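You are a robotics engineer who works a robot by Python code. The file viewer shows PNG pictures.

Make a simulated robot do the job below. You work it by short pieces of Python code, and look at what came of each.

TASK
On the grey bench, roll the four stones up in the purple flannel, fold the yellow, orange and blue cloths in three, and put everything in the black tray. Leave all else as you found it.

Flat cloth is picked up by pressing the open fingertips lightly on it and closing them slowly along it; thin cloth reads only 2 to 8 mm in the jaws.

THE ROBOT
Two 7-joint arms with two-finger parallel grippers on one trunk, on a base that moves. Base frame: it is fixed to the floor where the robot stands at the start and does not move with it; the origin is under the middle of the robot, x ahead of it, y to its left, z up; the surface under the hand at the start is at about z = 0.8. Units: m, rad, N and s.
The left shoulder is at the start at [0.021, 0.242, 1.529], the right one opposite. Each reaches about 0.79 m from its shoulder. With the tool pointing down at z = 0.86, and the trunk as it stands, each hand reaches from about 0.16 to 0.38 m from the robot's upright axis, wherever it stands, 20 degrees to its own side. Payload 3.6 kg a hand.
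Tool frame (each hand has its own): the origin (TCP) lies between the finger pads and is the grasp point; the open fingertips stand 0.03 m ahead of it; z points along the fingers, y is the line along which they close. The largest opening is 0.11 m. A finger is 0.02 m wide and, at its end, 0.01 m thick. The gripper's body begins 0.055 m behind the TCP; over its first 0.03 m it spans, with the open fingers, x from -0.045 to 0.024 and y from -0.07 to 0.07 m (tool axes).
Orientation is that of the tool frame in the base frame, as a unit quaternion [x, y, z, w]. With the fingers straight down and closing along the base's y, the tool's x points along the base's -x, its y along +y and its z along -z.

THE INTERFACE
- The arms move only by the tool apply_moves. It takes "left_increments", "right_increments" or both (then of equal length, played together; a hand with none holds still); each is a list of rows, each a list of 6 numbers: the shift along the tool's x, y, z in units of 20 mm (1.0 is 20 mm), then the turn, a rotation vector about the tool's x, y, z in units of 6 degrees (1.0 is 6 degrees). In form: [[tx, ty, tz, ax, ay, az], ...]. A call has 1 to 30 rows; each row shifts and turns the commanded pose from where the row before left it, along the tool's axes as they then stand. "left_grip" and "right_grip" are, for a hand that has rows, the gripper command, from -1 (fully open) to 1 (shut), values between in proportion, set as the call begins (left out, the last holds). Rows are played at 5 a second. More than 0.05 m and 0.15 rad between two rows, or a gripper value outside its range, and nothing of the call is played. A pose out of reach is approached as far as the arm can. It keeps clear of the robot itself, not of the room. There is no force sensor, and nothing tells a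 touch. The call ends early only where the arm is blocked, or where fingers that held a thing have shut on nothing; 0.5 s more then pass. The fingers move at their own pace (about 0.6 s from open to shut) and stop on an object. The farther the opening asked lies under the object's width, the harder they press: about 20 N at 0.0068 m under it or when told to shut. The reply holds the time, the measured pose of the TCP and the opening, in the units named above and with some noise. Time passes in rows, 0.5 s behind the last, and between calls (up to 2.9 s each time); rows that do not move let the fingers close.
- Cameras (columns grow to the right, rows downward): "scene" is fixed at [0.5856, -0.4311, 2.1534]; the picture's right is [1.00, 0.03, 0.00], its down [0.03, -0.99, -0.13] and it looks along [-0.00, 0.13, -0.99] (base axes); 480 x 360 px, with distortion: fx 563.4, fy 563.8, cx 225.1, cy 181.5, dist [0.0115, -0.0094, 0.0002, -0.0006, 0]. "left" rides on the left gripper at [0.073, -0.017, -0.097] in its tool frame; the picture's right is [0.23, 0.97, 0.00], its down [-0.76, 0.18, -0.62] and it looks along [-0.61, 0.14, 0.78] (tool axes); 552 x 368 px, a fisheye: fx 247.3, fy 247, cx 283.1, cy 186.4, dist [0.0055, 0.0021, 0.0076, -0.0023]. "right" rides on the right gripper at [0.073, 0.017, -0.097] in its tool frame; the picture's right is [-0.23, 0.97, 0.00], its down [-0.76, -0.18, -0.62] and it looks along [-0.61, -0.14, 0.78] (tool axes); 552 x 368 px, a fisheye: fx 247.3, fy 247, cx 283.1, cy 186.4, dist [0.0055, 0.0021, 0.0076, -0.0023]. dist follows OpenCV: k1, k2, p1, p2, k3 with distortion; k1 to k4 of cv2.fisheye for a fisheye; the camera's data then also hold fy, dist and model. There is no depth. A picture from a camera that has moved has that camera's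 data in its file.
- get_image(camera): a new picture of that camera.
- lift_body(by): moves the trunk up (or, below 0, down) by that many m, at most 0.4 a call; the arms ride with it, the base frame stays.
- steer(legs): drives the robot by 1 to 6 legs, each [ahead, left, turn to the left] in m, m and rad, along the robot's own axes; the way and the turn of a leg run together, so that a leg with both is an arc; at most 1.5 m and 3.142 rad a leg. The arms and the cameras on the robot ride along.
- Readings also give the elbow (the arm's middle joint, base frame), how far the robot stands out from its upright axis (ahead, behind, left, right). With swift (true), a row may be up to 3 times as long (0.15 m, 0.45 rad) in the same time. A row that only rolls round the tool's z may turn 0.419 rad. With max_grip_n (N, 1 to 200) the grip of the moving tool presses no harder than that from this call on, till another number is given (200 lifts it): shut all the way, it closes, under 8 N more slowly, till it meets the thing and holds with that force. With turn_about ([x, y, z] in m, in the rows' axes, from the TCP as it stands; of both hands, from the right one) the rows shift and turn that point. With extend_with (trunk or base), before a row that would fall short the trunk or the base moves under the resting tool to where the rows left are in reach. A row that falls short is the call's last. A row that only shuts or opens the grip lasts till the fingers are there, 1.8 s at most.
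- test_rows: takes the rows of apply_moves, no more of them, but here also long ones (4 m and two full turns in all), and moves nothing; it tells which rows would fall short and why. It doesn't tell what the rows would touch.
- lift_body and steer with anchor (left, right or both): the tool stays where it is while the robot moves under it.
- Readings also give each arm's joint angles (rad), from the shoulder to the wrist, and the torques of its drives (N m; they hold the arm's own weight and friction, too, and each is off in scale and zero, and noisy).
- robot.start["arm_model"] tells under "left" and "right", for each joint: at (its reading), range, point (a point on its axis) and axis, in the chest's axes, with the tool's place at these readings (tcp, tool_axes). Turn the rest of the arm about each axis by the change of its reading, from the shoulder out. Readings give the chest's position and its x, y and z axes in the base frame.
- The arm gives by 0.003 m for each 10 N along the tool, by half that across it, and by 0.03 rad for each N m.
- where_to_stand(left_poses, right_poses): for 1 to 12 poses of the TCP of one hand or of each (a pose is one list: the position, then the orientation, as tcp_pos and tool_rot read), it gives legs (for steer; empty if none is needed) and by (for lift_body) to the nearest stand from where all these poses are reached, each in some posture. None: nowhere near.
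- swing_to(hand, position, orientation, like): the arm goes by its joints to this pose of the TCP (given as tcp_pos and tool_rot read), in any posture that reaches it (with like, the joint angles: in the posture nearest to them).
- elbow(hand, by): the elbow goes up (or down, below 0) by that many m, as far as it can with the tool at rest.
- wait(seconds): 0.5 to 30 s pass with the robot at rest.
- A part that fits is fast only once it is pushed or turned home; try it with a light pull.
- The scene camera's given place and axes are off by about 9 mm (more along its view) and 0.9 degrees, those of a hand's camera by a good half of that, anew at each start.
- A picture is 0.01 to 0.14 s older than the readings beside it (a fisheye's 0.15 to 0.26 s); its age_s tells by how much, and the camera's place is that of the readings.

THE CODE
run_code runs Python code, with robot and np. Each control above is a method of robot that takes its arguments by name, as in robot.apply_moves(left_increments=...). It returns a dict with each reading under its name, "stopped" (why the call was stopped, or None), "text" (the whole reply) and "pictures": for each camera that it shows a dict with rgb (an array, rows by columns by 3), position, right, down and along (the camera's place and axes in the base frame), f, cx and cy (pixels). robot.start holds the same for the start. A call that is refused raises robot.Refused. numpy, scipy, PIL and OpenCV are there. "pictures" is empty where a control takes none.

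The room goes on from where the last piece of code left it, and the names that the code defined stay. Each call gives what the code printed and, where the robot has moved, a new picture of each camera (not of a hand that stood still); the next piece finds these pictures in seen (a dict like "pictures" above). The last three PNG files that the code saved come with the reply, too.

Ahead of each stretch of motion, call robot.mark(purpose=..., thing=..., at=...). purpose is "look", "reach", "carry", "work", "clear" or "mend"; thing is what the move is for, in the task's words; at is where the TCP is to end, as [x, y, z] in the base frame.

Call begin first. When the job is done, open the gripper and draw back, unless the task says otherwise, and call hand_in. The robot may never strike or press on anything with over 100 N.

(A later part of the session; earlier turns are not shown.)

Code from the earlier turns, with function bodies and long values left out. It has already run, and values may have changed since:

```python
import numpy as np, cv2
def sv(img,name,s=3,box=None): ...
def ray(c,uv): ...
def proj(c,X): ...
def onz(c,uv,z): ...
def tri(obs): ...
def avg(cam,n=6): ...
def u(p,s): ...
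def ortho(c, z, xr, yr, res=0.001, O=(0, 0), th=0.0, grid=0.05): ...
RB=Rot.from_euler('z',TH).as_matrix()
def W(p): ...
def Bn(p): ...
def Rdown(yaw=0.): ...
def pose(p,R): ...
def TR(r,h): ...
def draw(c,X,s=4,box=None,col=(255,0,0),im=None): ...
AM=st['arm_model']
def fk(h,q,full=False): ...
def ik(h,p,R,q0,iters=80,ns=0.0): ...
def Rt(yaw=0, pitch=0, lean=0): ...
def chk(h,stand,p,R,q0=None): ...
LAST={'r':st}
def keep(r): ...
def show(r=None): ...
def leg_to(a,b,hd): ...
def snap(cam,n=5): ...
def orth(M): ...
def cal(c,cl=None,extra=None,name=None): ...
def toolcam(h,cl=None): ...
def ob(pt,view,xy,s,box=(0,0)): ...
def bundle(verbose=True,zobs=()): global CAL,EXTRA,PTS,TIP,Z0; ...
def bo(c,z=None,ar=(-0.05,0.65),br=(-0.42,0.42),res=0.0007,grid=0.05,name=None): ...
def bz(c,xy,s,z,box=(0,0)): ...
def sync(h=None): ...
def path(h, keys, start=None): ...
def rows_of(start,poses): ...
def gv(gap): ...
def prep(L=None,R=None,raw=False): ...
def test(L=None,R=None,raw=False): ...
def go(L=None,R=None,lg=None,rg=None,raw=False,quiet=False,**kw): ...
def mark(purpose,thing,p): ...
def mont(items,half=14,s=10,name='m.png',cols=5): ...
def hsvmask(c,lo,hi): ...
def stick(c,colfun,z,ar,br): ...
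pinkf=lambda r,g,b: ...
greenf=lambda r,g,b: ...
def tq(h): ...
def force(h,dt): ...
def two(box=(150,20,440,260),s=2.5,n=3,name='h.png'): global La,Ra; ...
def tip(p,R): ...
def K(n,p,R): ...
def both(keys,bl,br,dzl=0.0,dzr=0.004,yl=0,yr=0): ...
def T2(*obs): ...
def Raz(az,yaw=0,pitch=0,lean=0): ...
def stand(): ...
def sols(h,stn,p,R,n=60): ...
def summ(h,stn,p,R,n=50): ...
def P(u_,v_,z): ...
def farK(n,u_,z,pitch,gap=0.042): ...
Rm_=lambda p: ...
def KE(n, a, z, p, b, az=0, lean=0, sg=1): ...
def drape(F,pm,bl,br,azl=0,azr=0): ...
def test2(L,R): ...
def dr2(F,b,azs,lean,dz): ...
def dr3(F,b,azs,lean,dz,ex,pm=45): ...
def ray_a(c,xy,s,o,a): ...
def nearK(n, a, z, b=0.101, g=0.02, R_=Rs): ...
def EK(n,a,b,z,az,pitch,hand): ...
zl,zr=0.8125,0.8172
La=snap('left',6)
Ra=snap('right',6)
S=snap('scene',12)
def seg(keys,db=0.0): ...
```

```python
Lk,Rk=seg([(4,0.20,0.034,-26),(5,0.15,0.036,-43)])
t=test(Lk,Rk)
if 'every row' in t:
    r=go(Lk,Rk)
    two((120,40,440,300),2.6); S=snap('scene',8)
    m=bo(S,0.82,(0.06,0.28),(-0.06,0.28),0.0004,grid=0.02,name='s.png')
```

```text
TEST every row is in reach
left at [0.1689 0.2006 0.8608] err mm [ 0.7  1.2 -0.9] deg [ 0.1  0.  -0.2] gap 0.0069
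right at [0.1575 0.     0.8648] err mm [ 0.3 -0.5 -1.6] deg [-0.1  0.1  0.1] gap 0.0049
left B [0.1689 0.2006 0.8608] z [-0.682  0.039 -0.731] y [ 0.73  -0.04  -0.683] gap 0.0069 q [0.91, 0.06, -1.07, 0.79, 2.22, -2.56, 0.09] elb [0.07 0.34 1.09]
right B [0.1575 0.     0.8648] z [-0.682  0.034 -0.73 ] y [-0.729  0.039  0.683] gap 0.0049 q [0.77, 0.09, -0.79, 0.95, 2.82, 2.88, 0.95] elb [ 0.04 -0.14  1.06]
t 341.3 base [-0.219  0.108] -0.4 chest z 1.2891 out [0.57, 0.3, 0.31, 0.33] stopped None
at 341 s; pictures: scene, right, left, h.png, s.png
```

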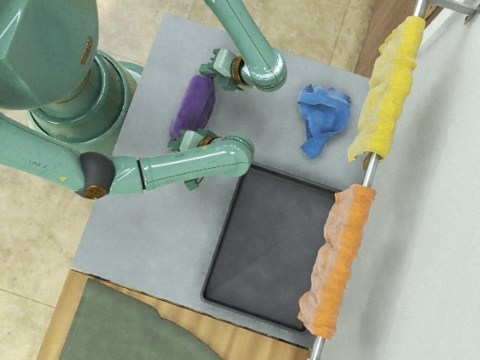

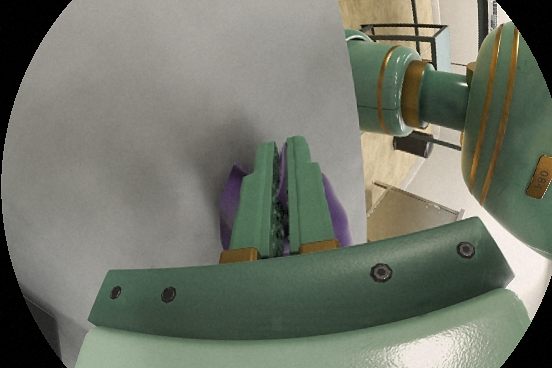

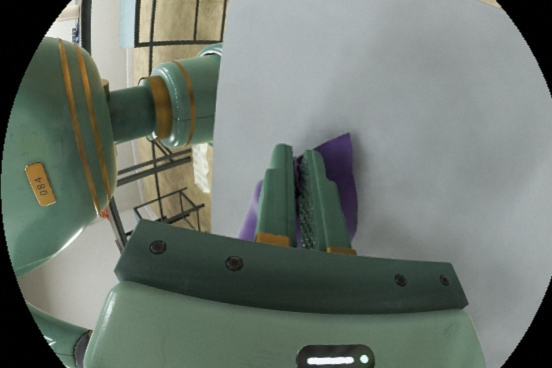

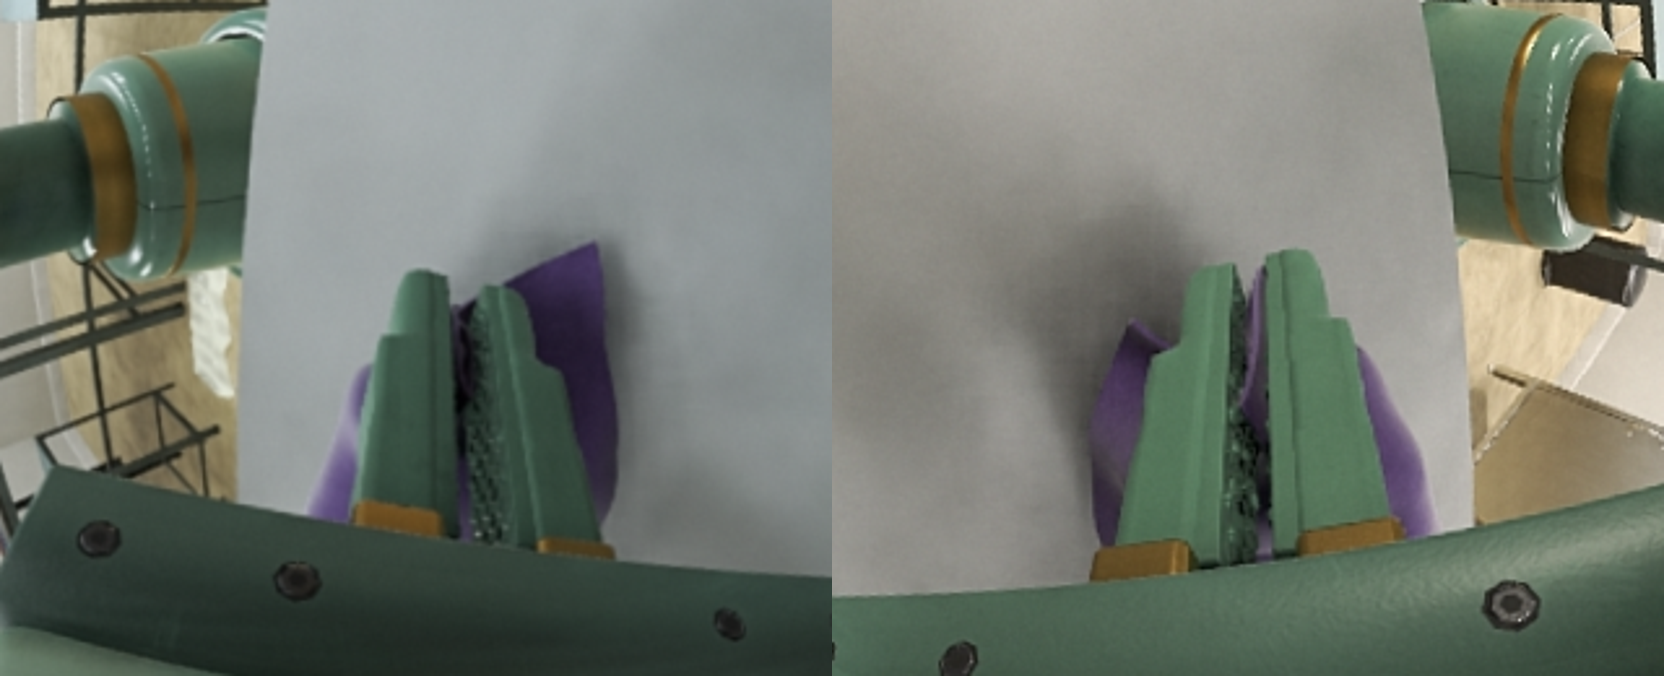

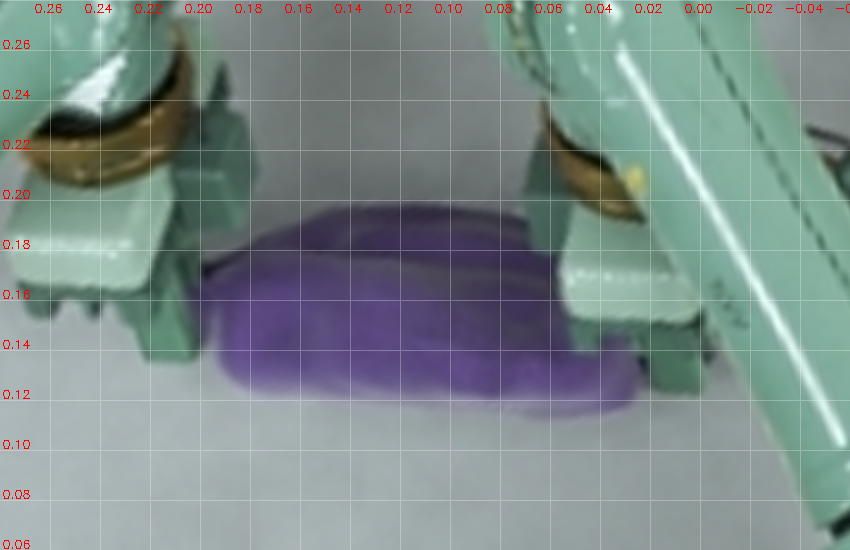

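```python
Lk,Rk=seg([(4,0.165,0.062,-42)])
t=test(Lk,Rk)
if 'every row' in t:
    r=go(Lk,Rk)
    two((120,40,440,300),2.6); S=snap('scene',8)
    m=bo(S,0.84,(0.06,0.28),(-0.06,0.28),0.0004,grid=0.02,name='s.png')
```

```text
TEST right hand would fall short: row 2, 3 (row 2: joint 5, 6 at its end (1 is at the shoulder); short by 0.01 m and 0.0 rad; another posture of the arm reaches the last pose; with extend_with the robot looks for a place from which the rows are in reach)
at 341 s; pictures: scene
```

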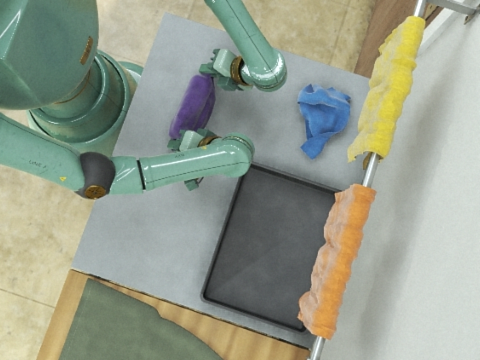

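```python
for pm in(-39,-37,-35):
    Lk,Rk=seg([(4,0.165,0.062,pm)])
    t=test(Lk,Rk)
    if 'every row' in t: break
if 'every row' in t:
    r=go(Lk,Rk)
    two((120,40,440,300),2.6); S=snap('scene',8)
    m=bo(S,0.84,(0.06,0.28),(-0.06,0.28),0.0004,grid=0.02,name='s.png')
```

```text
TEST right hand would fall short: row 2, 4 (row 2: joint 5, 6 at its end (1 is at the shoulder); short by 0.008 m and 0.017 rad; another posture of the arm reaches the last pose; with extend_with the robot looks for a place from which the rows are in reach)
TEST right hand would fall short: row 3 (row 3: joint 5, 6 at its end (1 is at the shoulder); short by 0.011 m and 0.035 rad; another posture of the arm reaches the last pose; with extend_with the robot looks for a place from which the rows are in reach)
TEST every row is in reach
left at [0.182  0.2015 0.8875] err mm [ 0.7  2.1 -1.7] deg [ 0.1  0.1 -0.3] gap 0.0068
right at [0.1702 0.0008 0.8925] err mm [-0.1  0.2 -1.4] deg [-0.2  0.2  0.2] gap 0.0049
left B [0.182  0.2015 0.8875] z [-0.575  0.035 -0.818] y [ 0.816 -0.046 -0.576] gap 0.0068 q [0.94, 0.17, -1.11, 1.04, 2.21, -2.48, 0.15] elb [0.07 0.37 1.1 ]
right B [0.1702 0.0008 0.8925] z [-0.576  0.025 -0.817] y [-0.816  0.042  0.577] gap 0.0049 q [0.78, 0.15, -0.81, 1.16, 2.83, 2.88, 1.05] elb [ 0.04 -0.16  1.06]
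t 342.6 base [-0.219  0.108] -0.4 chest z 1.2897 out [0.57, 0.3, 0.34, 0.34] stopped None
at 343 s; pictures: scene, right, left, h.png, s.png
```

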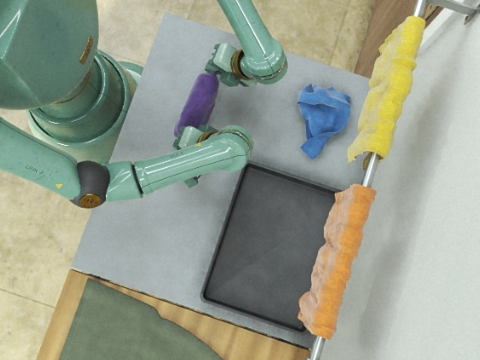

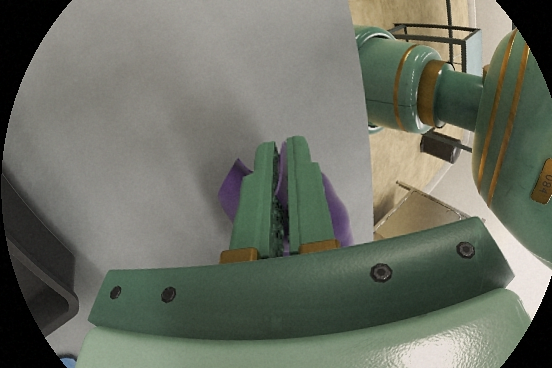

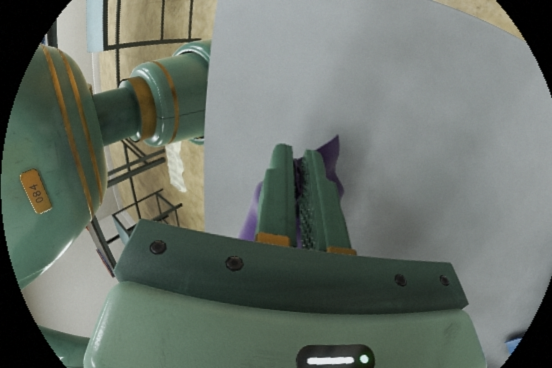

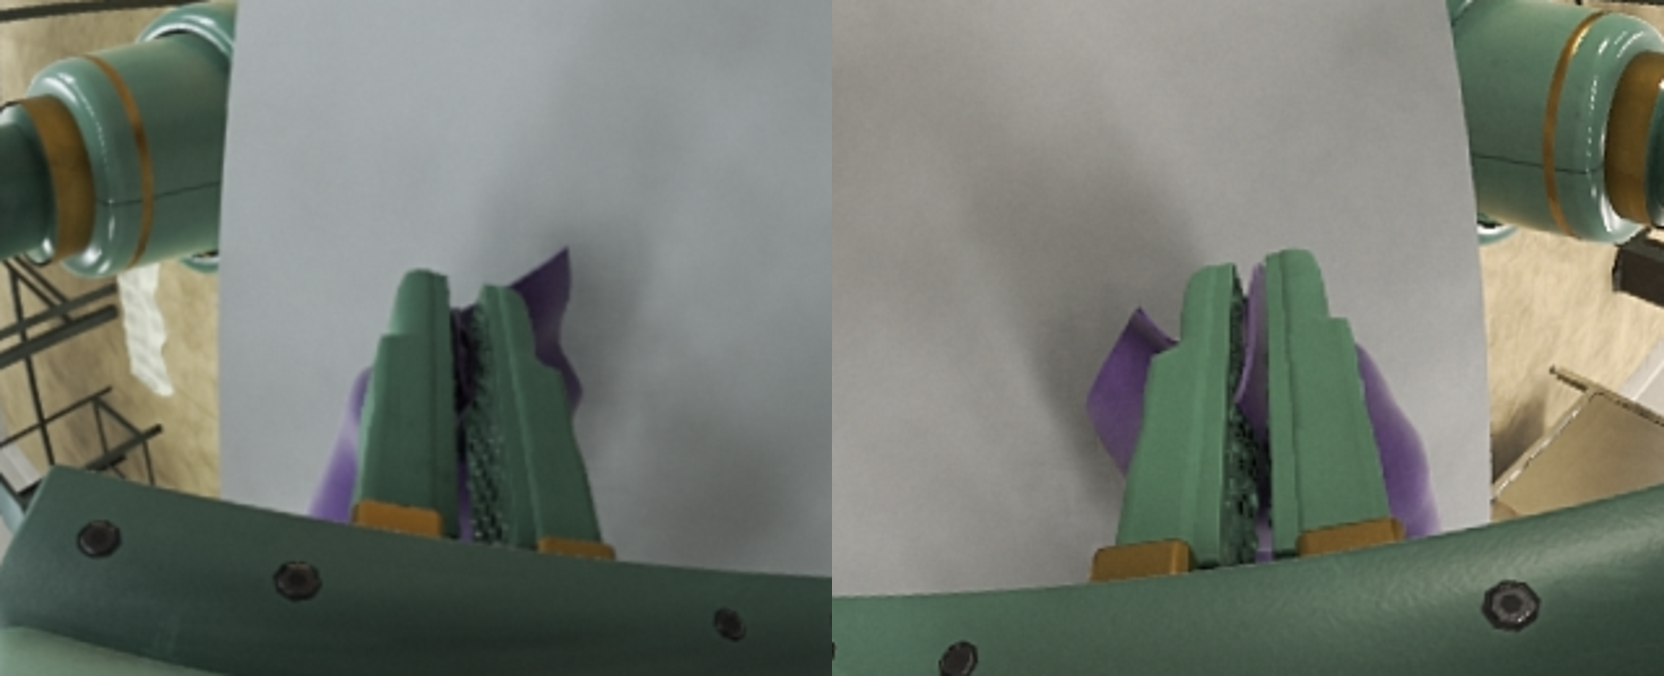

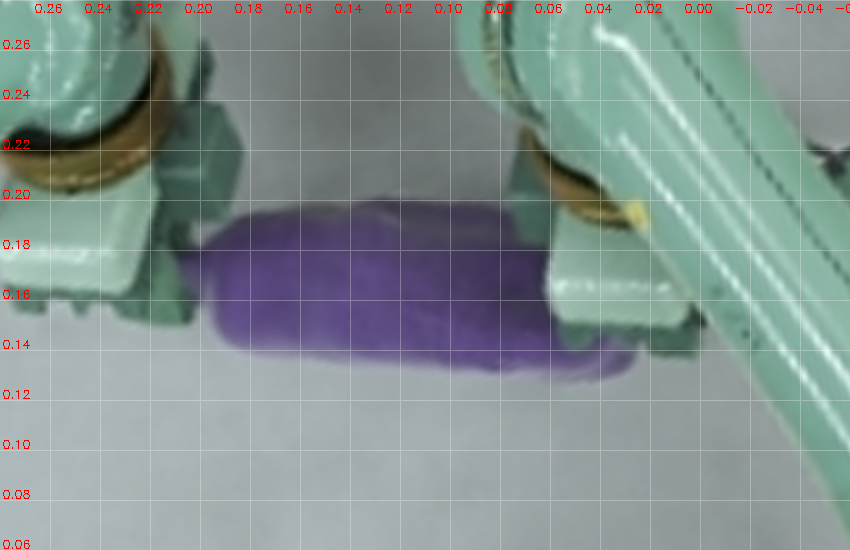

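```python
for p1,p2 in[(-38,-41),(-37,-40),(-36,-38)]:
    Lk,Rk=seg([(3,0.148,0.050,p1),(4,0.168,0.032,p2),(4,0.197,0.019,-32)])
    t=test(Lk,Rk)
    if 'every row' in t: break
if 'every row' in t:
    r=go(Lk,Rk)
    two((120,40,440,300),2.6); S=snap('scene',8)
    m=bo(S,0.82,(0.1,0.3),(-0.06,0.28),0.0004,grid=0.02,name='s.png')
```

```text
TEST every row is in reach
left at [0.2135 0.2012 0.8455] err mm [ 0.9  1.7 -1.3] deg [ 0.1  0.1 -0.2] gap 0.0068
right at [0.2019 0.0012 0.8495] err mm [ 0.3  0.5 -2. ] deg [-0.3 -0.  -0. ] gap 0.0049
left B [0.2135 0.2012 0.8455] z [-0.531  0.031 -0.847] y [ 0.846 -0.047 -0.532] gap 0.0068 q [0.96, 0.02, -1.06, 0.67, 1.87, -2.25, -0.24] elb [0.08 0.33 1.1 ]
right B [0.2019 0.0012 0.8495] z [-0.529  0.024 -0.848] y [-0.847  0.047  0.529] gap 0.0049 q [0.76, -0.04, -0.53, 0.85, 2.62, 2.62, 1.0] elb [ 0.04 -0.11  1.06]
t 345.4 base [-0.219  0.108] -0.4 chest z 1.2892 out [0.59, 0.3, 0.31, 0.3] stopped None
at 345 s; pictures: scene, right, left, h.png, s.png
```

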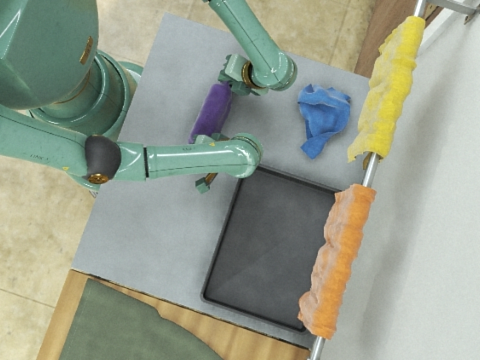

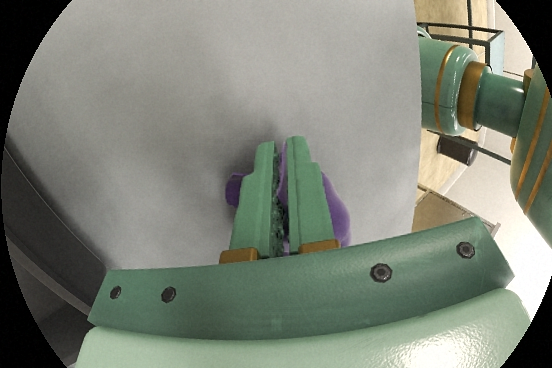

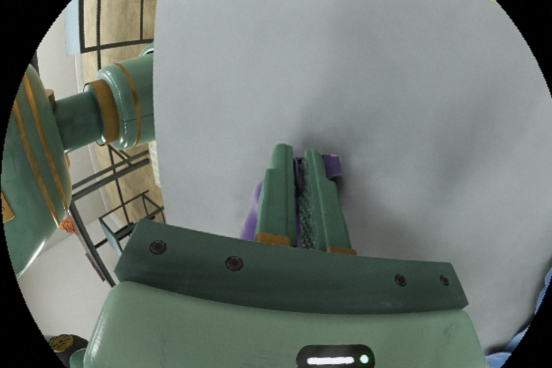

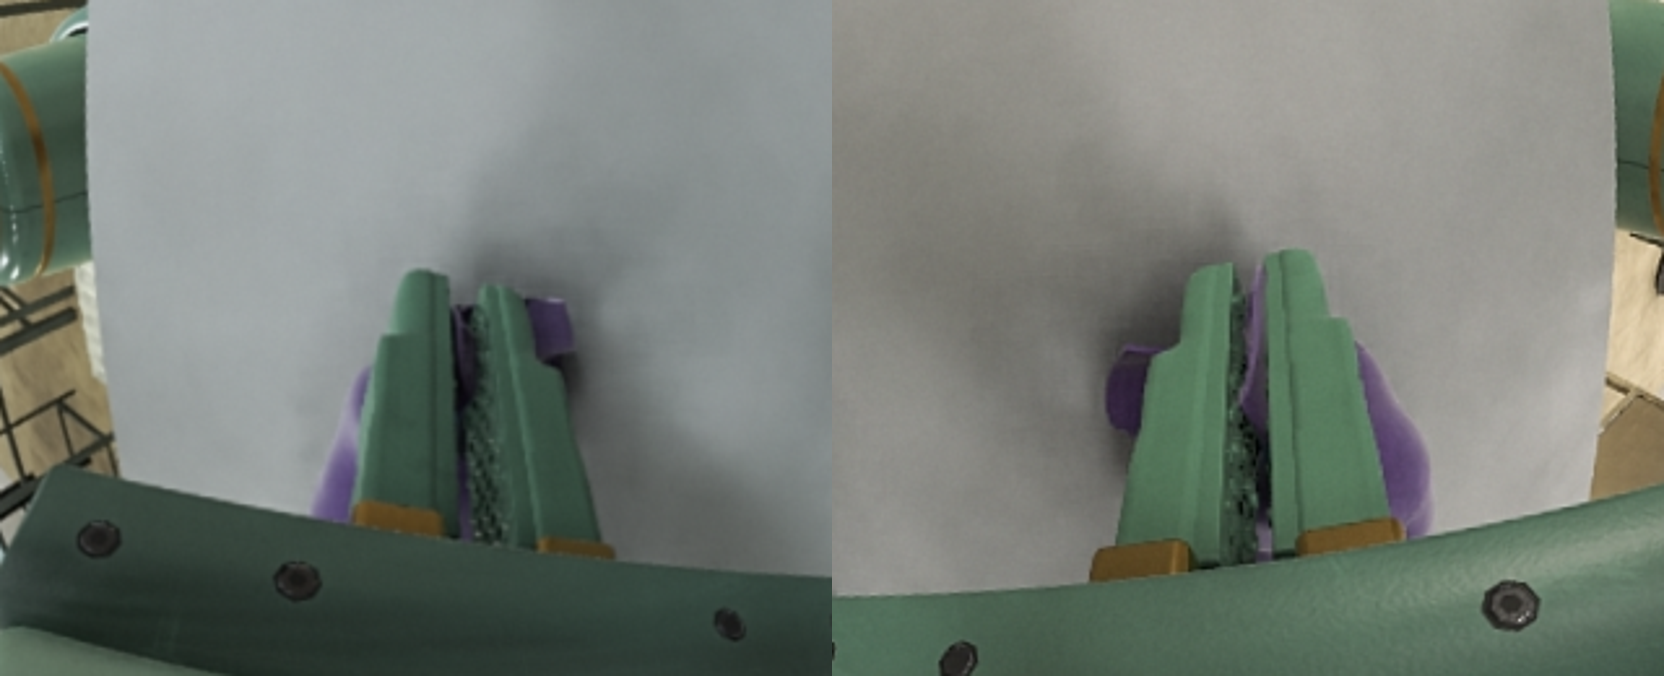

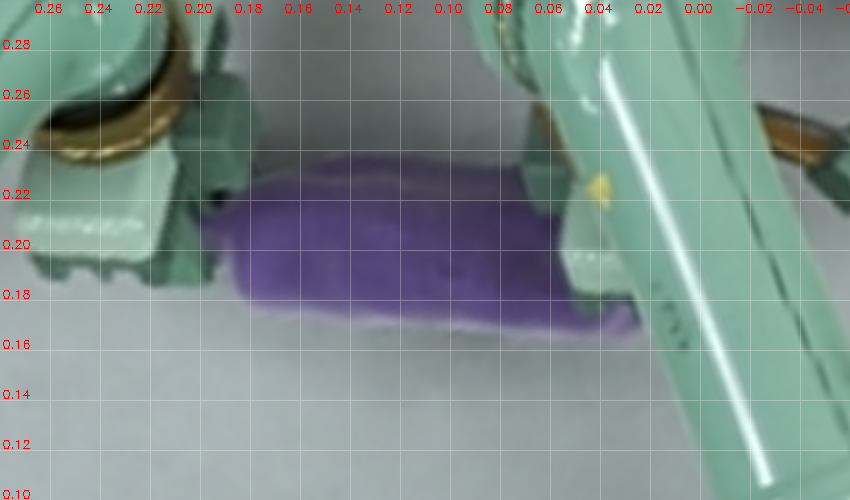

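```python
for p1 in(-27,-25,-22):
    Lk,Rk=seg([(4,0.218,0.009,p1),(5,0.243,0.003,-7),(2,0.248,0.002,0)])
    t=test(Lk,Rk)
    if 'every row' in t: break
if 'every row' in t:
    r=go(Lk,Rk)
    two((120,40,440,300),2.6); S=snap('scene',8)
    m=bo(S,0.82,(0.14,0.34),(-0.06,0.28),0.0004,grid=0.02,name='s.png')
```

```text
TEST every row is in reach
left at [0.2545 0.202  0.8328] err mm [0.5 2.  0.3] deg [-0.1  0.2 -0.3] gap 0.0065
right at [0.2429 0.0014 0.8363] err mm [-0.1  0.2 -0.9] deg [ 0.1  0.1 -0.2] gap 0.0049
left B [0.2545 0.202  0.8328] z [-0.004 -0.002 -1.   ] y [ 0.998 -0.058 -0.004] gap 0.0065 q [0.84, 0.25, -1.12, 1.21, 1.34, -1.75, -0.25] elb [0.05 0.4  1.08]
right B [0.2429 0.0014 0.8363] z [-0.002  0.001 -1.   ] y [-0.998  0.055  0.002] gap 0.0049 q [0.48, -0.13, -0.29, 1.28, 2.41, 2.12, 1.21] elb [-0.03 -0.09  1.02]
t 348.1 base [-0.219  0.108] -0.4 chest z 1.2896 out [0.53, 0.3, 0.37, 0.3] stopped None
at 348 s; pictures: scene, right, left, h.png, s.png
```

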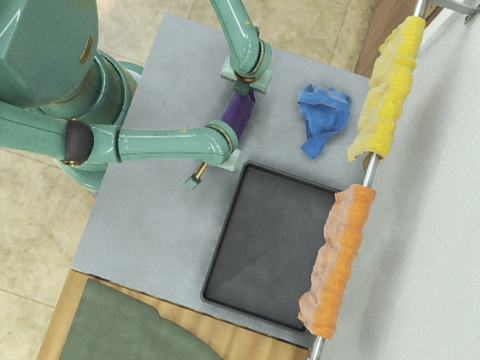

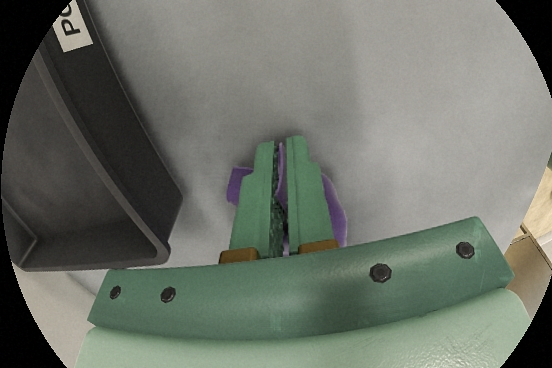

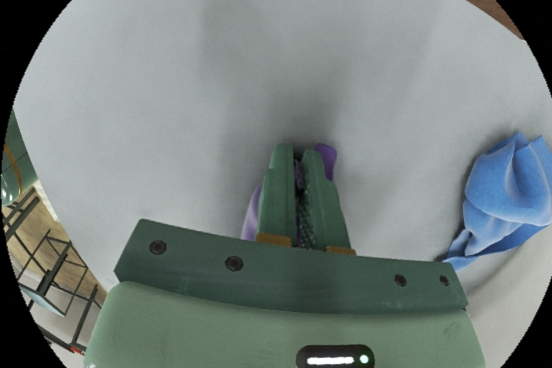

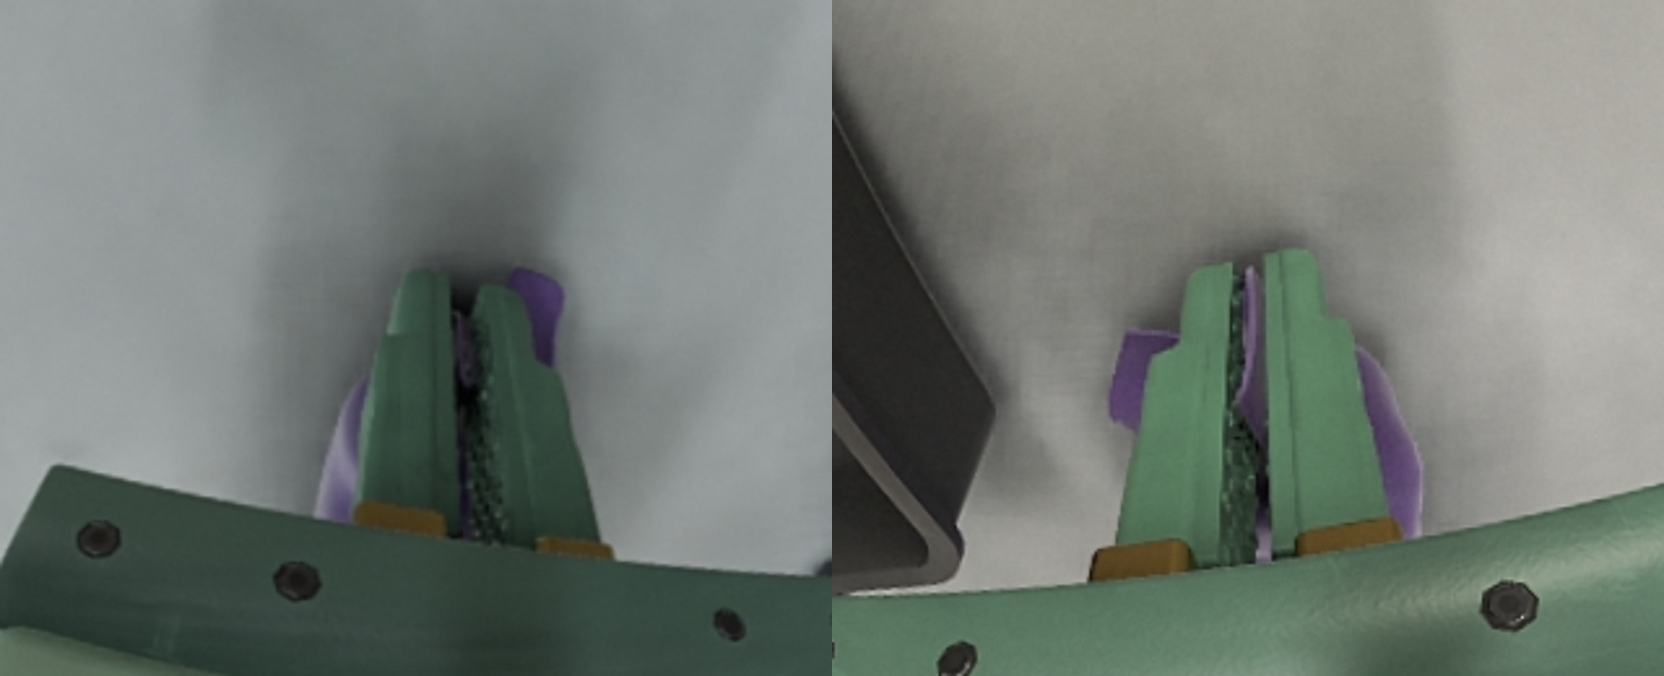

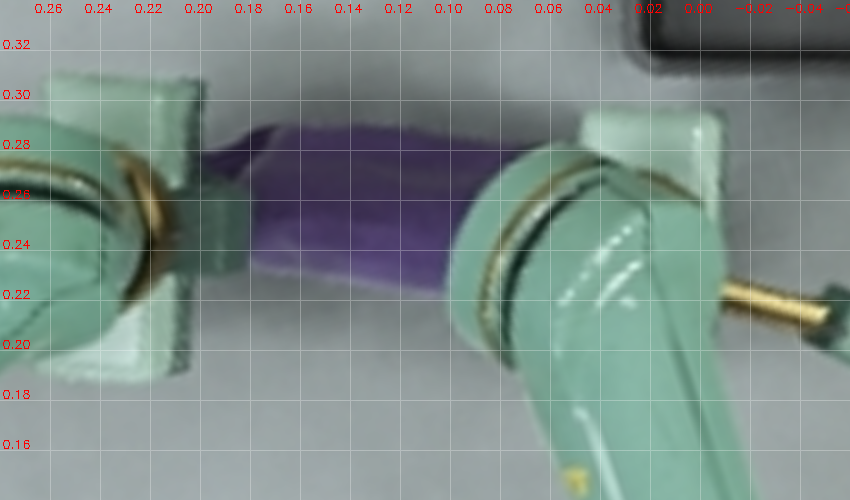

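```python
mark('clear','purple flannel roll',(0.25,0.25,0.93))
RL=Rt(-93);RR=Rt(87)
Lk=[(2,(0.254,0.203,0.838),RL),(5,(0.250,0.235,0.905),Rt(-92,8))]
Rk=[(2,(0.243,-0.002,0.842),RR),(5,(0.240,-0.035,0.908),Rt(88,8))]
r=go(Lk,Rk,lg=0.05,rg=0.05)
two((120,0,440,260),2.6); S=snap('scene',8)
m=bo(S,0.82,(0.14,0.34),(-0.06,0.28),0.0004,grid=0.02,name='s.png')
print(robot.start['arm_model']['right']['range'],robot.start['arm_model']['left']['range'])
```

```text
left at [0.2505 0.2357 0.904 ] err mm [ 0.5  0.7 -1. ] deg [-0.   0.1  0. ] gap 0.0503
right at [ 0.2398 -0.0345  0.9065] err mm [-0.2  0.5 -1.5] deg [ 0.1  0.1 -0.2] gap 0.0501
left B [0.2505 0.2357 0.904 ] z [ 0.138 -0.001 -0.99 ] y [ 0.99  -0.034  0.138] gap 0.0503 q [0.86, 0.45, -1.1, 1.6, 1.38, -1.9, -0.04] elb [0.04 0.46 1.09]
right B [ 0.2398 -0.0345  0.9065] z [ 0.138  0.002 -0.99 ] y [-0.99   0.039 -0.138] gap 0.0501 q [0.43, 0.02, -0.35, 1.66, 2.36, 2.35, 1.09] elb [-0.04 -0.13  1.01]
t 350.7 base [-0.219  0.108] -0.4 chest z 1.2896 out [0.52, 0.3, 0.43, 0.3] stopped None
[[-1.15192, 2.96706], [-0.40143, 2.56563], [-2.56563, 2.56563], [0.03491, 2.51327], [-2.86234, 2.86234], [-2.86234, 2.86234], [-3.00197, 3.00197]] [[-1.15192, 2.96706], [-0.40143, 2.56563], [-2.56563, 2.56563], [0.03491, 2.51327], [-2.86234, 2.86234], [-2.86234, 2.86234], [-3.00197, 3.00197]]
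at 351 s; pictures: scene, right, left, h.png, s.png
```

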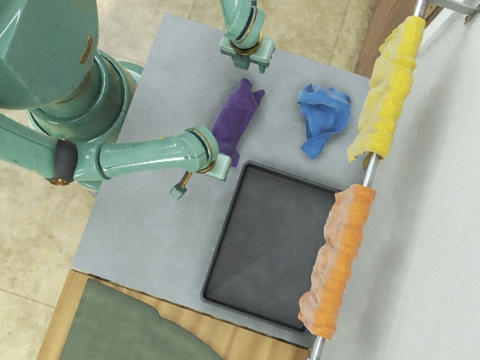

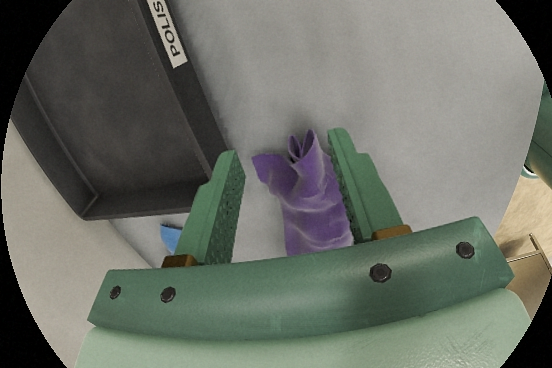

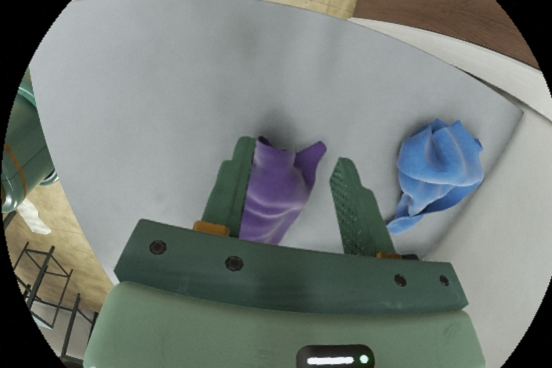

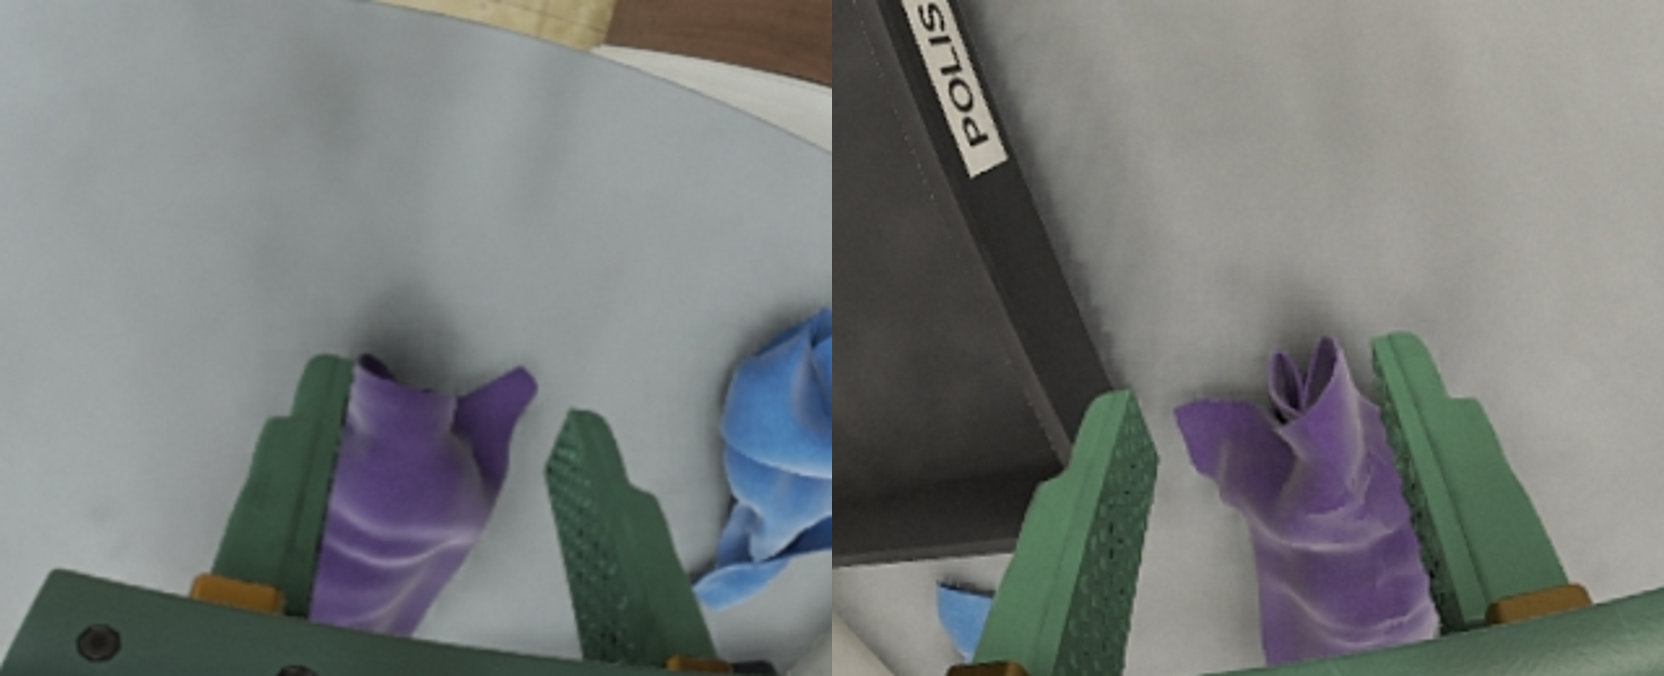

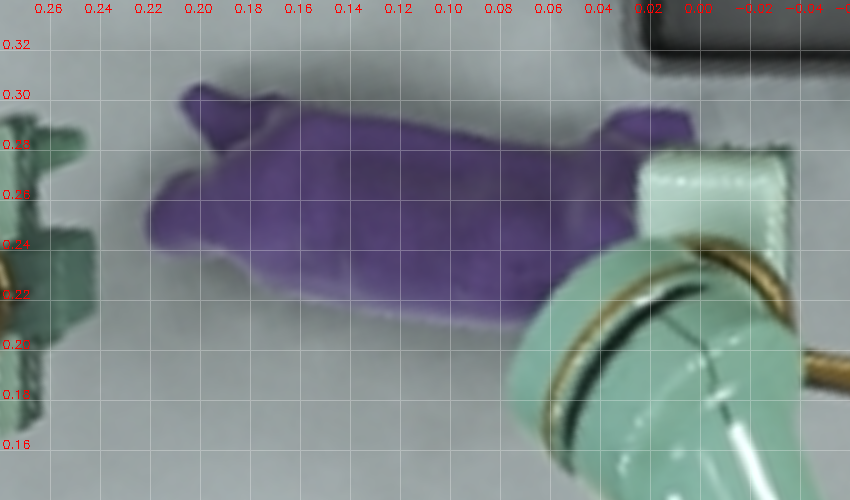

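```python
S=snap('scene',12); sv(S['rgb'],'s.png',5,(330,0,450,345))
r=LAST['r']; print({k:r[k] for k in r if 'chest' in k})
print(np.round(AM['left']['point'],3),np.round(AM['left']['axis'],2),AM['left']['tcp'],AM['left']['at'])
ql=r['left_joint angles'];qr=r['right_joint angles']
for stn in[(-0.224,0.108,0,1.29),(-0.224,0.108,0,1.2),(-0.205,0.03,12,1.2),(-0.205,0.03,12,1.29)]:
    for p in(120,135):
        print(stn,p)
        for h,b,yw,q0 in(('left',0.235,-90,[0.9,0.3,-1.1,1.0,1.4,0.5,0]),('right',0.035,90,[0.6,0,-0.4,1.0,2.0,-0.6,1.2])):
            R_=Rt(yw,p); print('  ',h,chk(h,stn,tip((0.497,b,1.143),R_),R_,q0))
```

```text
{'chest position': [0.1937, 0.0287, 1.2896], 'chest axes': [[0.9527, -0.2955, -0.0715], [0.2962, 0.9551, 0.0001], [0.0682, -0.0212, 0.9974]]}
[[ 0.02   0.174  0.   ]
 [ 0.02   0.242  0.   ]
 [ 0.026  0.237 -0.093]
 [ 0.062  0.206 -0.308]
 [ 0.132  0.149 -0.341]
 [ 0.284  0.025 -0.348]
 [ 0.284  0.025 -0.403]] [[ 0.   -1.    0.  ]
 [ 1.    0.    0.06]
 [-0.06  0.05  1.  ]
 [-0.63 -0.77  0.  ]
 [-0.77  0.63  0.04]
 [-0.83 -0.25  0.5 ]
 [-0.   -0.01  1.  ]] [0.2844, 0.026, -0.5383] [0.06318, -0.05445, -0.68399, 1.44932, 0.58102, -1.8593, 1.27741]
(-0.224, 0.108, 0, 1.29) 120
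   left ('OK 0.000 0.00', [0.76, -0.17, -0.12, 0.7, 0.07, 0.75, -2.11], [0.03, 0.29, 1.09])
   right ('NO 0.067 0.30', [0.6, 0.0, -0.21, 1.2, 2.83, -0.24, 2.01], [-0.01, -0.13, 1.05])
(-0.224, 0.108, 0, 1.29) 135
   left ('NO 0.036 0.07', [0.77, -0.06, -0.41, 0.67, 0.22, 1.06, -2.22], [0.03, 0.32, 1.09])
   right ('NO 0.083 0.49', [0.58, -0.05, -0.29, 1.37, 1.68, 0.03, 2.97], [-0.01, -0.11, 1.04])
(-0.224, 0.108, 0, 1.2) 120
   left ('OK 0.000 0.00', [0.74, -0.22, -0.03, 1.04, 0.15, 0.37, -2.11], [0.02, 0.28, 1.0])
   right ('NO 0.043 0.73', [0.7, 0.0, -0.27, 1.27, 2.83, -0.08, 1.3], [0.02, -0.13, 0.98])
(-0.224, 0.108, 0, 1.2) 135
   left ('OK 0.000 0.00', [1.01, -0.07, -0.6, 0.47, 0.43, 1.15, -2.27], [0.07, 0.31, 1.06])
   right ('NO 0.072 0.34', [0.69, 0.0, -0.19, 1.22, 2.83, -0.34, 2.03], [0.02, -0.13, 0.98])
(-0.205, 0.03, 12, 1.2) 120
   left ('OK 0.000 0.00', [0.86, -0.13, -0.36, 0.87, 0.4, 0.47, -2.08], [0.02, 0.27, 1.02])
   right ('NO 0.053 0.39', [0.57, 0.0, -0.11, 1.45, 2.83, -0.06, 1.58], [0.05, -0.16, 0.95])
(-0.205, 0.03, 12, 1.2) 135
   left ('NO 0.013 0.02', [1.07, -0.13, -0.73, 0.39, 0.43, 1.12, -2.09], [0.05, 0.27, 1.07])
   right ('NO 0.046 0.49', [0.59, 0.0, -0.1, 1.35, 2.83, -0.31, 1.57], [0.06, -0.16, 0.96])
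(-0.205, 0.03, 12, 1.29) 120
   left ('OK 0.000 0.00', [0.98, -0.16, -0.63, 0.33, 0.38, 0.97, -2.02], [0.04, 0.26, 1.14])
   right ('NO 0.064 0.34', [0.48, 0.0, -0.07, 1.36, 2.83, -0.22, 1.88], [0.03, -0.16, 1.03])
(-0.205, 0.03, 12, 1.29) 135
   left ('NO 0.049 0.10', [0.89, 0.01, -0.94, 0.66, 0.69, 1.12, -2.24], [0.02, 0.3, 1.11])
   right ('NO 0.078 0.40', [0.51, 0.0, -0.01, 1.24, 2.83, -0.51, 1.95], [0.04, -0.16, 1.03])
at 351 s; pictures: s.png
```

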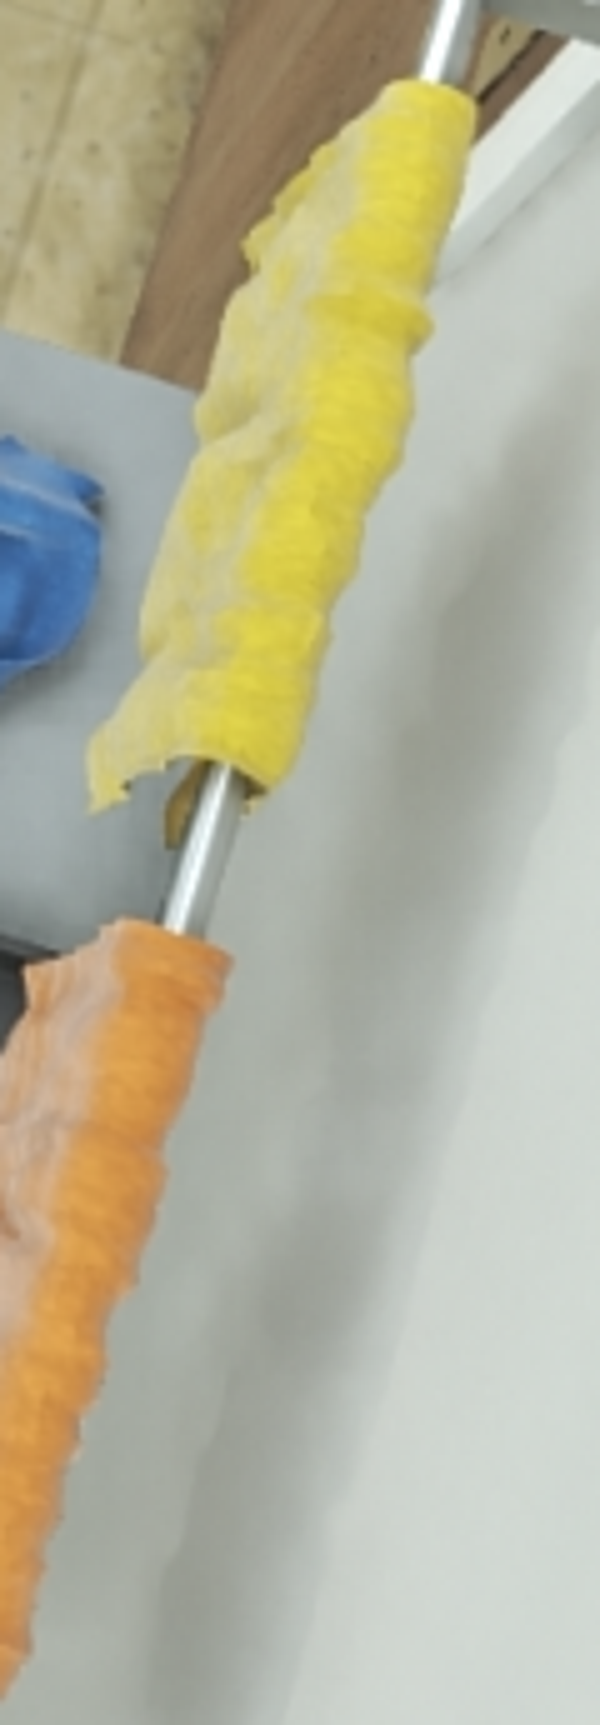

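```python
def chestT(r=None):
    r=r or LAST['r']; return Bn(r['chest position']), RB.T@np.array(r['chest axes']).T
def ikB(h,p,R,q0,ch=None,ns=0.3):
    c,Rc=ch or chestT(); q,e,er,Pp=ik(h,Rc.T@(np.array(p)-c),Rc.T@R,q0,ns=ns); return q,e,er,c+Rc@Pp[3]
def fkB(h,q,ch=None):
    c,Rc=ch or chestT(); p,R=fk(h,q); return c+Rc@p,Rc@R
ql=np.array(LAST['r']['left_joint angles']);qr=np.array(LAST['r']['right_joint angles'])
print(fkB('left',ql)[0].round(3),fkB('right',qr)[0].round(3))
for nm,a,z,p in[('pre',0.42,1.10,112),('grip',0.497,1.143,118)]:
    for h,b,az,yw,q0 in(('left',0.24,-10,-90,[0.76,-0.17,-0.12,0.9,0.07,0.75,-2.11]),('right',0.03,10,90,[0.76,-0.17,-0.12,0.9,0.07,0.75,2.11]),('right',0.03,10,90,[0.76,-0.17,-0.12,0.9,0.07,0.75,-1.0])):
        R_=Raz(az,yw,p); q,e,er,el=ikB(h,tip((a,b,z),R_),R_,q0); print(nm,h,q.round(2),round(e,4),round(er,3),el.round(2))
for p in(0,40):
  for h,b,yw,q0 in(('left',0.24,-90,[0.6,0.2,-1.1,1.7,1.2,-2.1,0.3]),('right',0.03,90,[0.6,0.2,-1.1,1.7,1.2,-2.1,0.3]),('right',0.03,90,[0.6,0.2,-1.1,1.7,1.2,-2.1,2.8]),('right',0.03,90,[0.6,0.2,-1.1,1.7,1.2,-2.1,-2.8])):
    R_=Rt(yw,p); q,e,er,el=ikB(h,tip((0.16,b,0.85),R_),R_,q0); print('down',p,h,q.round(2),round(e,4),round(er,3),el.round(2))
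```

```text
[0.25  0.236 0.904] [ 0.24  -0.035  0.907]
pre left [ 0.35 -0.02 -0.21  1.47  0.19  0.25 -1.85] 0.0 0.0 [-0.06  0.34  1.  ]
pre right [ 0.35 -0.34 -0.    1.39  2.52 -0.34  2.07] 0.0 0.001 [-0.07 -0.03  1.01]
pre right [ 0.37 -0.2  -0.17  1.39 -0.11  0.28 -1.74] 0.0 0.0 [-0.06 -0.07  1.01]
grip left [ 0.68 -0.01 -0.26  1.05  0.16  0.49 -1.85] 0.0 0.0 [0.02 0.34 1.05]
grip right [ 0.71 -0.37  0.22  0.94  2.63 -0.6   1.99] 0.0 0.0 [ 0.02 -0.03  1.07]
grip right [ 0.71 -0.18 -0.17  0.94 -0.06  0.53 -1.85] 0.0 0.0 [ 0.03 -0.07  1.06]
down 0 left [ 0.72  0.53 -1.12  1.81  1.47 -2.01  0.17] 0.0 0.0 [0.   0.48 1.07]
down 0 right [ 0.78  0.38 -1.2   1.72  1.46 -2.03  0.25] 0.0 0.0 [ 0.02 -0.22  1.07]
down 0 right [ 0.89  0.41 -1.34  1.72  1.49 -1.91  0.26] 0.0 0.0 [ 0.04 -0.23  1.09]
down 0 right [ 0.27 -0.1  -0.44  1.72  1.01 -2.54 -0.11] 0.0001 0.0 [-0.09 -0.09  0.99]
down 40 left [ 0.43  0.64 -1.26  2.1   0.36 -1.68  0.29] 0.0 0.0 [-0.07  0.51  1.04]
down 40 right [ 0.47  0.46 -1.31  2.    0.38 -1.79  0.33] 0.0 0.0 [-0.06 -0.25  1.02]
down 40 right [ 0.96  0.46 -1.86  2.    0.64 -1.83  0.82] 0.0 0.0 [ 0.04 -0.25  1.1 ]
down 40 right [-0.18 -0.04 -0.55  2.   -0.09 -1.4  -0.67] 0.0 0.0 [-0.23 -0.11  0.98]
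at 351 s; pictures: none, as the robot has not moved
```

```python
import inspect
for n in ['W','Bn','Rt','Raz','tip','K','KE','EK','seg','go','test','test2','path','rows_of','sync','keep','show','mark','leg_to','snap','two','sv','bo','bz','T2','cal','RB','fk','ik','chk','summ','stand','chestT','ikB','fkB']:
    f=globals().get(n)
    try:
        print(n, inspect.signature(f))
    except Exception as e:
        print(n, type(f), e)
show()
c=snap('scene',4)
sv(c['rgb'],'scene.png',2)
two(None,1.5) if False else None
```

```text
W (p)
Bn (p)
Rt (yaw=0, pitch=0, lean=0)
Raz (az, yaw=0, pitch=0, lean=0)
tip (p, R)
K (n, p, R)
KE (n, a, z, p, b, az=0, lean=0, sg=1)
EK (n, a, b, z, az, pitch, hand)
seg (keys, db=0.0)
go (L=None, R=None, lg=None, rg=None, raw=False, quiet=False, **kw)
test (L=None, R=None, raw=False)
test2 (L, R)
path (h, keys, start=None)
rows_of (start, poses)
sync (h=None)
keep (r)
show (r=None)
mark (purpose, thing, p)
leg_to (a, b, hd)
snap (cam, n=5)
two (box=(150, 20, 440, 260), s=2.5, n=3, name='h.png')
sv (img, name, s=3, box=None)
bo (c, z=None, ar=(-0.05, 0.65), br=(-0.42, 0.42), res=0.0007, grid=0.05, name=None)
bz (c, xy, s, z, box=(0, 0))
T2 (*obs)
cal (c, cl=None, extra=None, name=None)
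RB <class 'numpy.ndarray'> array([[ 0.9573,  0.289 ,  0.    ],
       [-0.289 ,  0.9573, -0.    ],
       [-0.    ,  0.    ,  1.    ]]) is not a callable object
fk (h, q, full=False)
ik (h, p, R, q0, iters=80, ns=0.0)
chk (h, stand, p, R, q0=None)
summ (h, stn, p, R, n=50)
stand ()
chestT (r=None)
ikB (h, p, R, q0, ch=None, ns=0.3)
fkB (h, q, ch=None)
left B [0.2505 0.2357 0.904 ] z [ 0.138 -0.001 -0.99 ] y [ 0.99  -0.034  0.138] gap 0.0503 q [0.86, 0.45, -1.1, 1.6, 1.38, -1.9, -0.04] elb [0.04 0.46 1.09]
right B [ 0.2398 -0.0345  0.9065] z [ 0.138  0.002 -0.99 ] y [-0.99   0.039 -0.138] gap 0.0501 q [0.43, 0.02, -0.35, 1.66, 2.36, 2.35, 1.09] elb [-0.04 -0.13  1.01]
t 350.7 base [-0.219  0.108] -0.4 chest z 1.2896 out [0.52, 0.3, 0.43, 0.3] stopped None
at 351 s; pictures: scene.png
```

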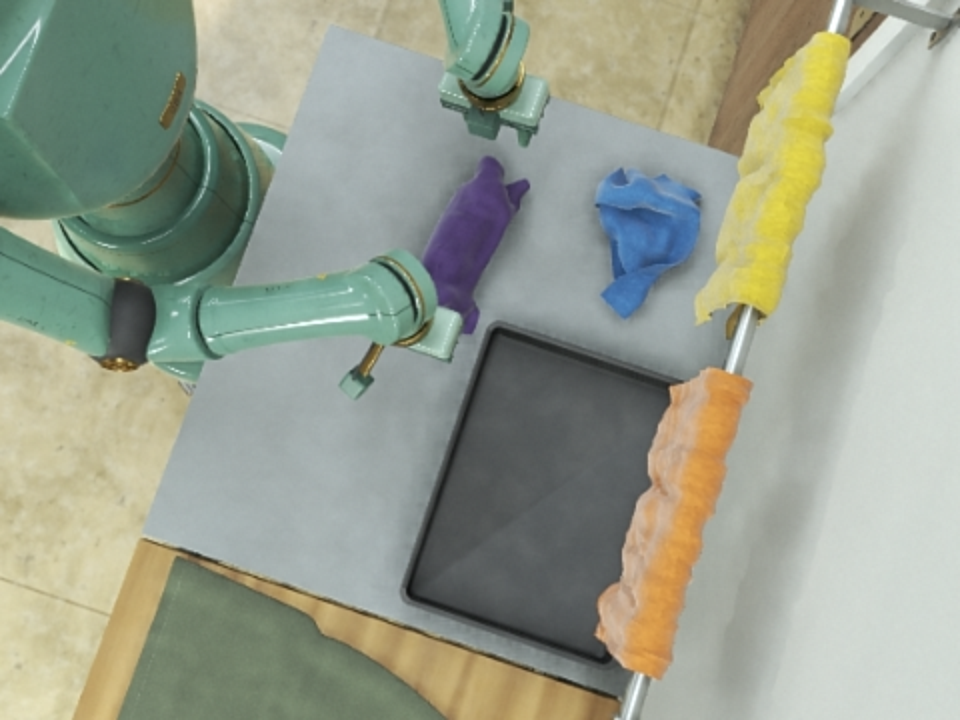

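```python
from scipy.spatial.transform import Rotation as Ro
print([k for k in LAST.keys()])
qL=np.array(LAST['left_joints']) if 'left_joints' in LAST else None
print(qL)
print(fkB('left',np.array([0.86,0.45,-1.1,1.6,1.38,-1.9,-0.04])))
for h in ['left','right']:
    m=robot.start['arm_model'][h]
    print(h, m)
```

```text
['r']
None
(array([0.2501, 0.237 , 0.9046]), array([[ 0.0388,  0.99  ,  0.1359],
       [ 0.9992, -0.0397,  0.0038],
       [ 0.0092,  0.1356, -0.9907]]))
left {'at': [0.06318, -0.05445, -0.68399, 1.44932, 0.58102, -1.8593, 1.27741], 'range': [[-1.15192, 2.96706], [-0.40143, 2.56563], [-2.56563, 2.56563], [0.03491, 2.51327], [-2.86234, 2.86234], [-2.86234, 2.86234], [-3.00197, 3.00197]], 'point': [[0.0196, 0.1738, 0.0002], [0.0196, 0.2418, 0.0002], [0.0256, 0.2367, -0.093], [0.0619, 0.2064, -0.3082], [0.1323, 0.1487, -0.3409], [0.2837, 0.0248, -0.3483], [0.2839, 0.0251, -0.4033]], 'axis': [[0.0, -1.0, 0.0001], [0.998, 0.0, 0.0634], [-0.0633, 0.0546, 0.9965], [-0.6333, -0.7739, 0.0021], [-0.7733, 0.6329, 0.0378], [-0.8306, -0.2542, 0.4954], [-0.0038, -0.0063, 1.0]], 'slides': [False, False, False, False, False, False, False], 'tcp': [0.2844, 0.026, -0.5383], 'tool_axes': [[-1.0, -0.0007, -0.0038], [-0.0008, 1.0, 0.0063], [0.0038, 0.0063, -1.0]]}
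right {'at': [0.10245, -0.05585, 0.28955, 1.61722, 2.35864, 2.08724, 2.1389], 'range': [[-1.15192, 2.96706], [-0.40143, 2.56563], [-2.56563, 2.56563], [0.03491, 2.51327], [-2.86234, 2.86234], [-2.86234, 2.86234], [-3.00197, 3.00197]], 'point': [[0.0196, -0.1735, 0.0003], [0.0196, -0.2416, 0.0003], [0.0292, -0.2363, -0.0927], [0.0794, -0.2325, -0.3072], [0.1712, -0.2577, -0.3242], [0.357, -0.314, -0.299], [0.3576, -0.3136, -0.354]], 'axis': [[0.0, -1.0, 0.0001], [-0.9947, 0.0, -0.1025], [0.1023, 0.0558, -0.9932], [-0.2785, -0.9569, -0.0825], [0.9492, -0.2874, 0.1284], [0.7352, 0.4696, -0.4888], [0.0109, 0.0072, -0.9999]], 'slides': [False, False, False, False, False, False, False], 'tcp': [0.3591, -0.3126, -0.489], 'tool_axes': [[-0.9999, -0.0001, -0.0109], [-0.0002, 1.0, 0.0072], [0.0109, 0.0072, -0.9999]]}
at 351 s; pictures: none, as the robot has not moved
```

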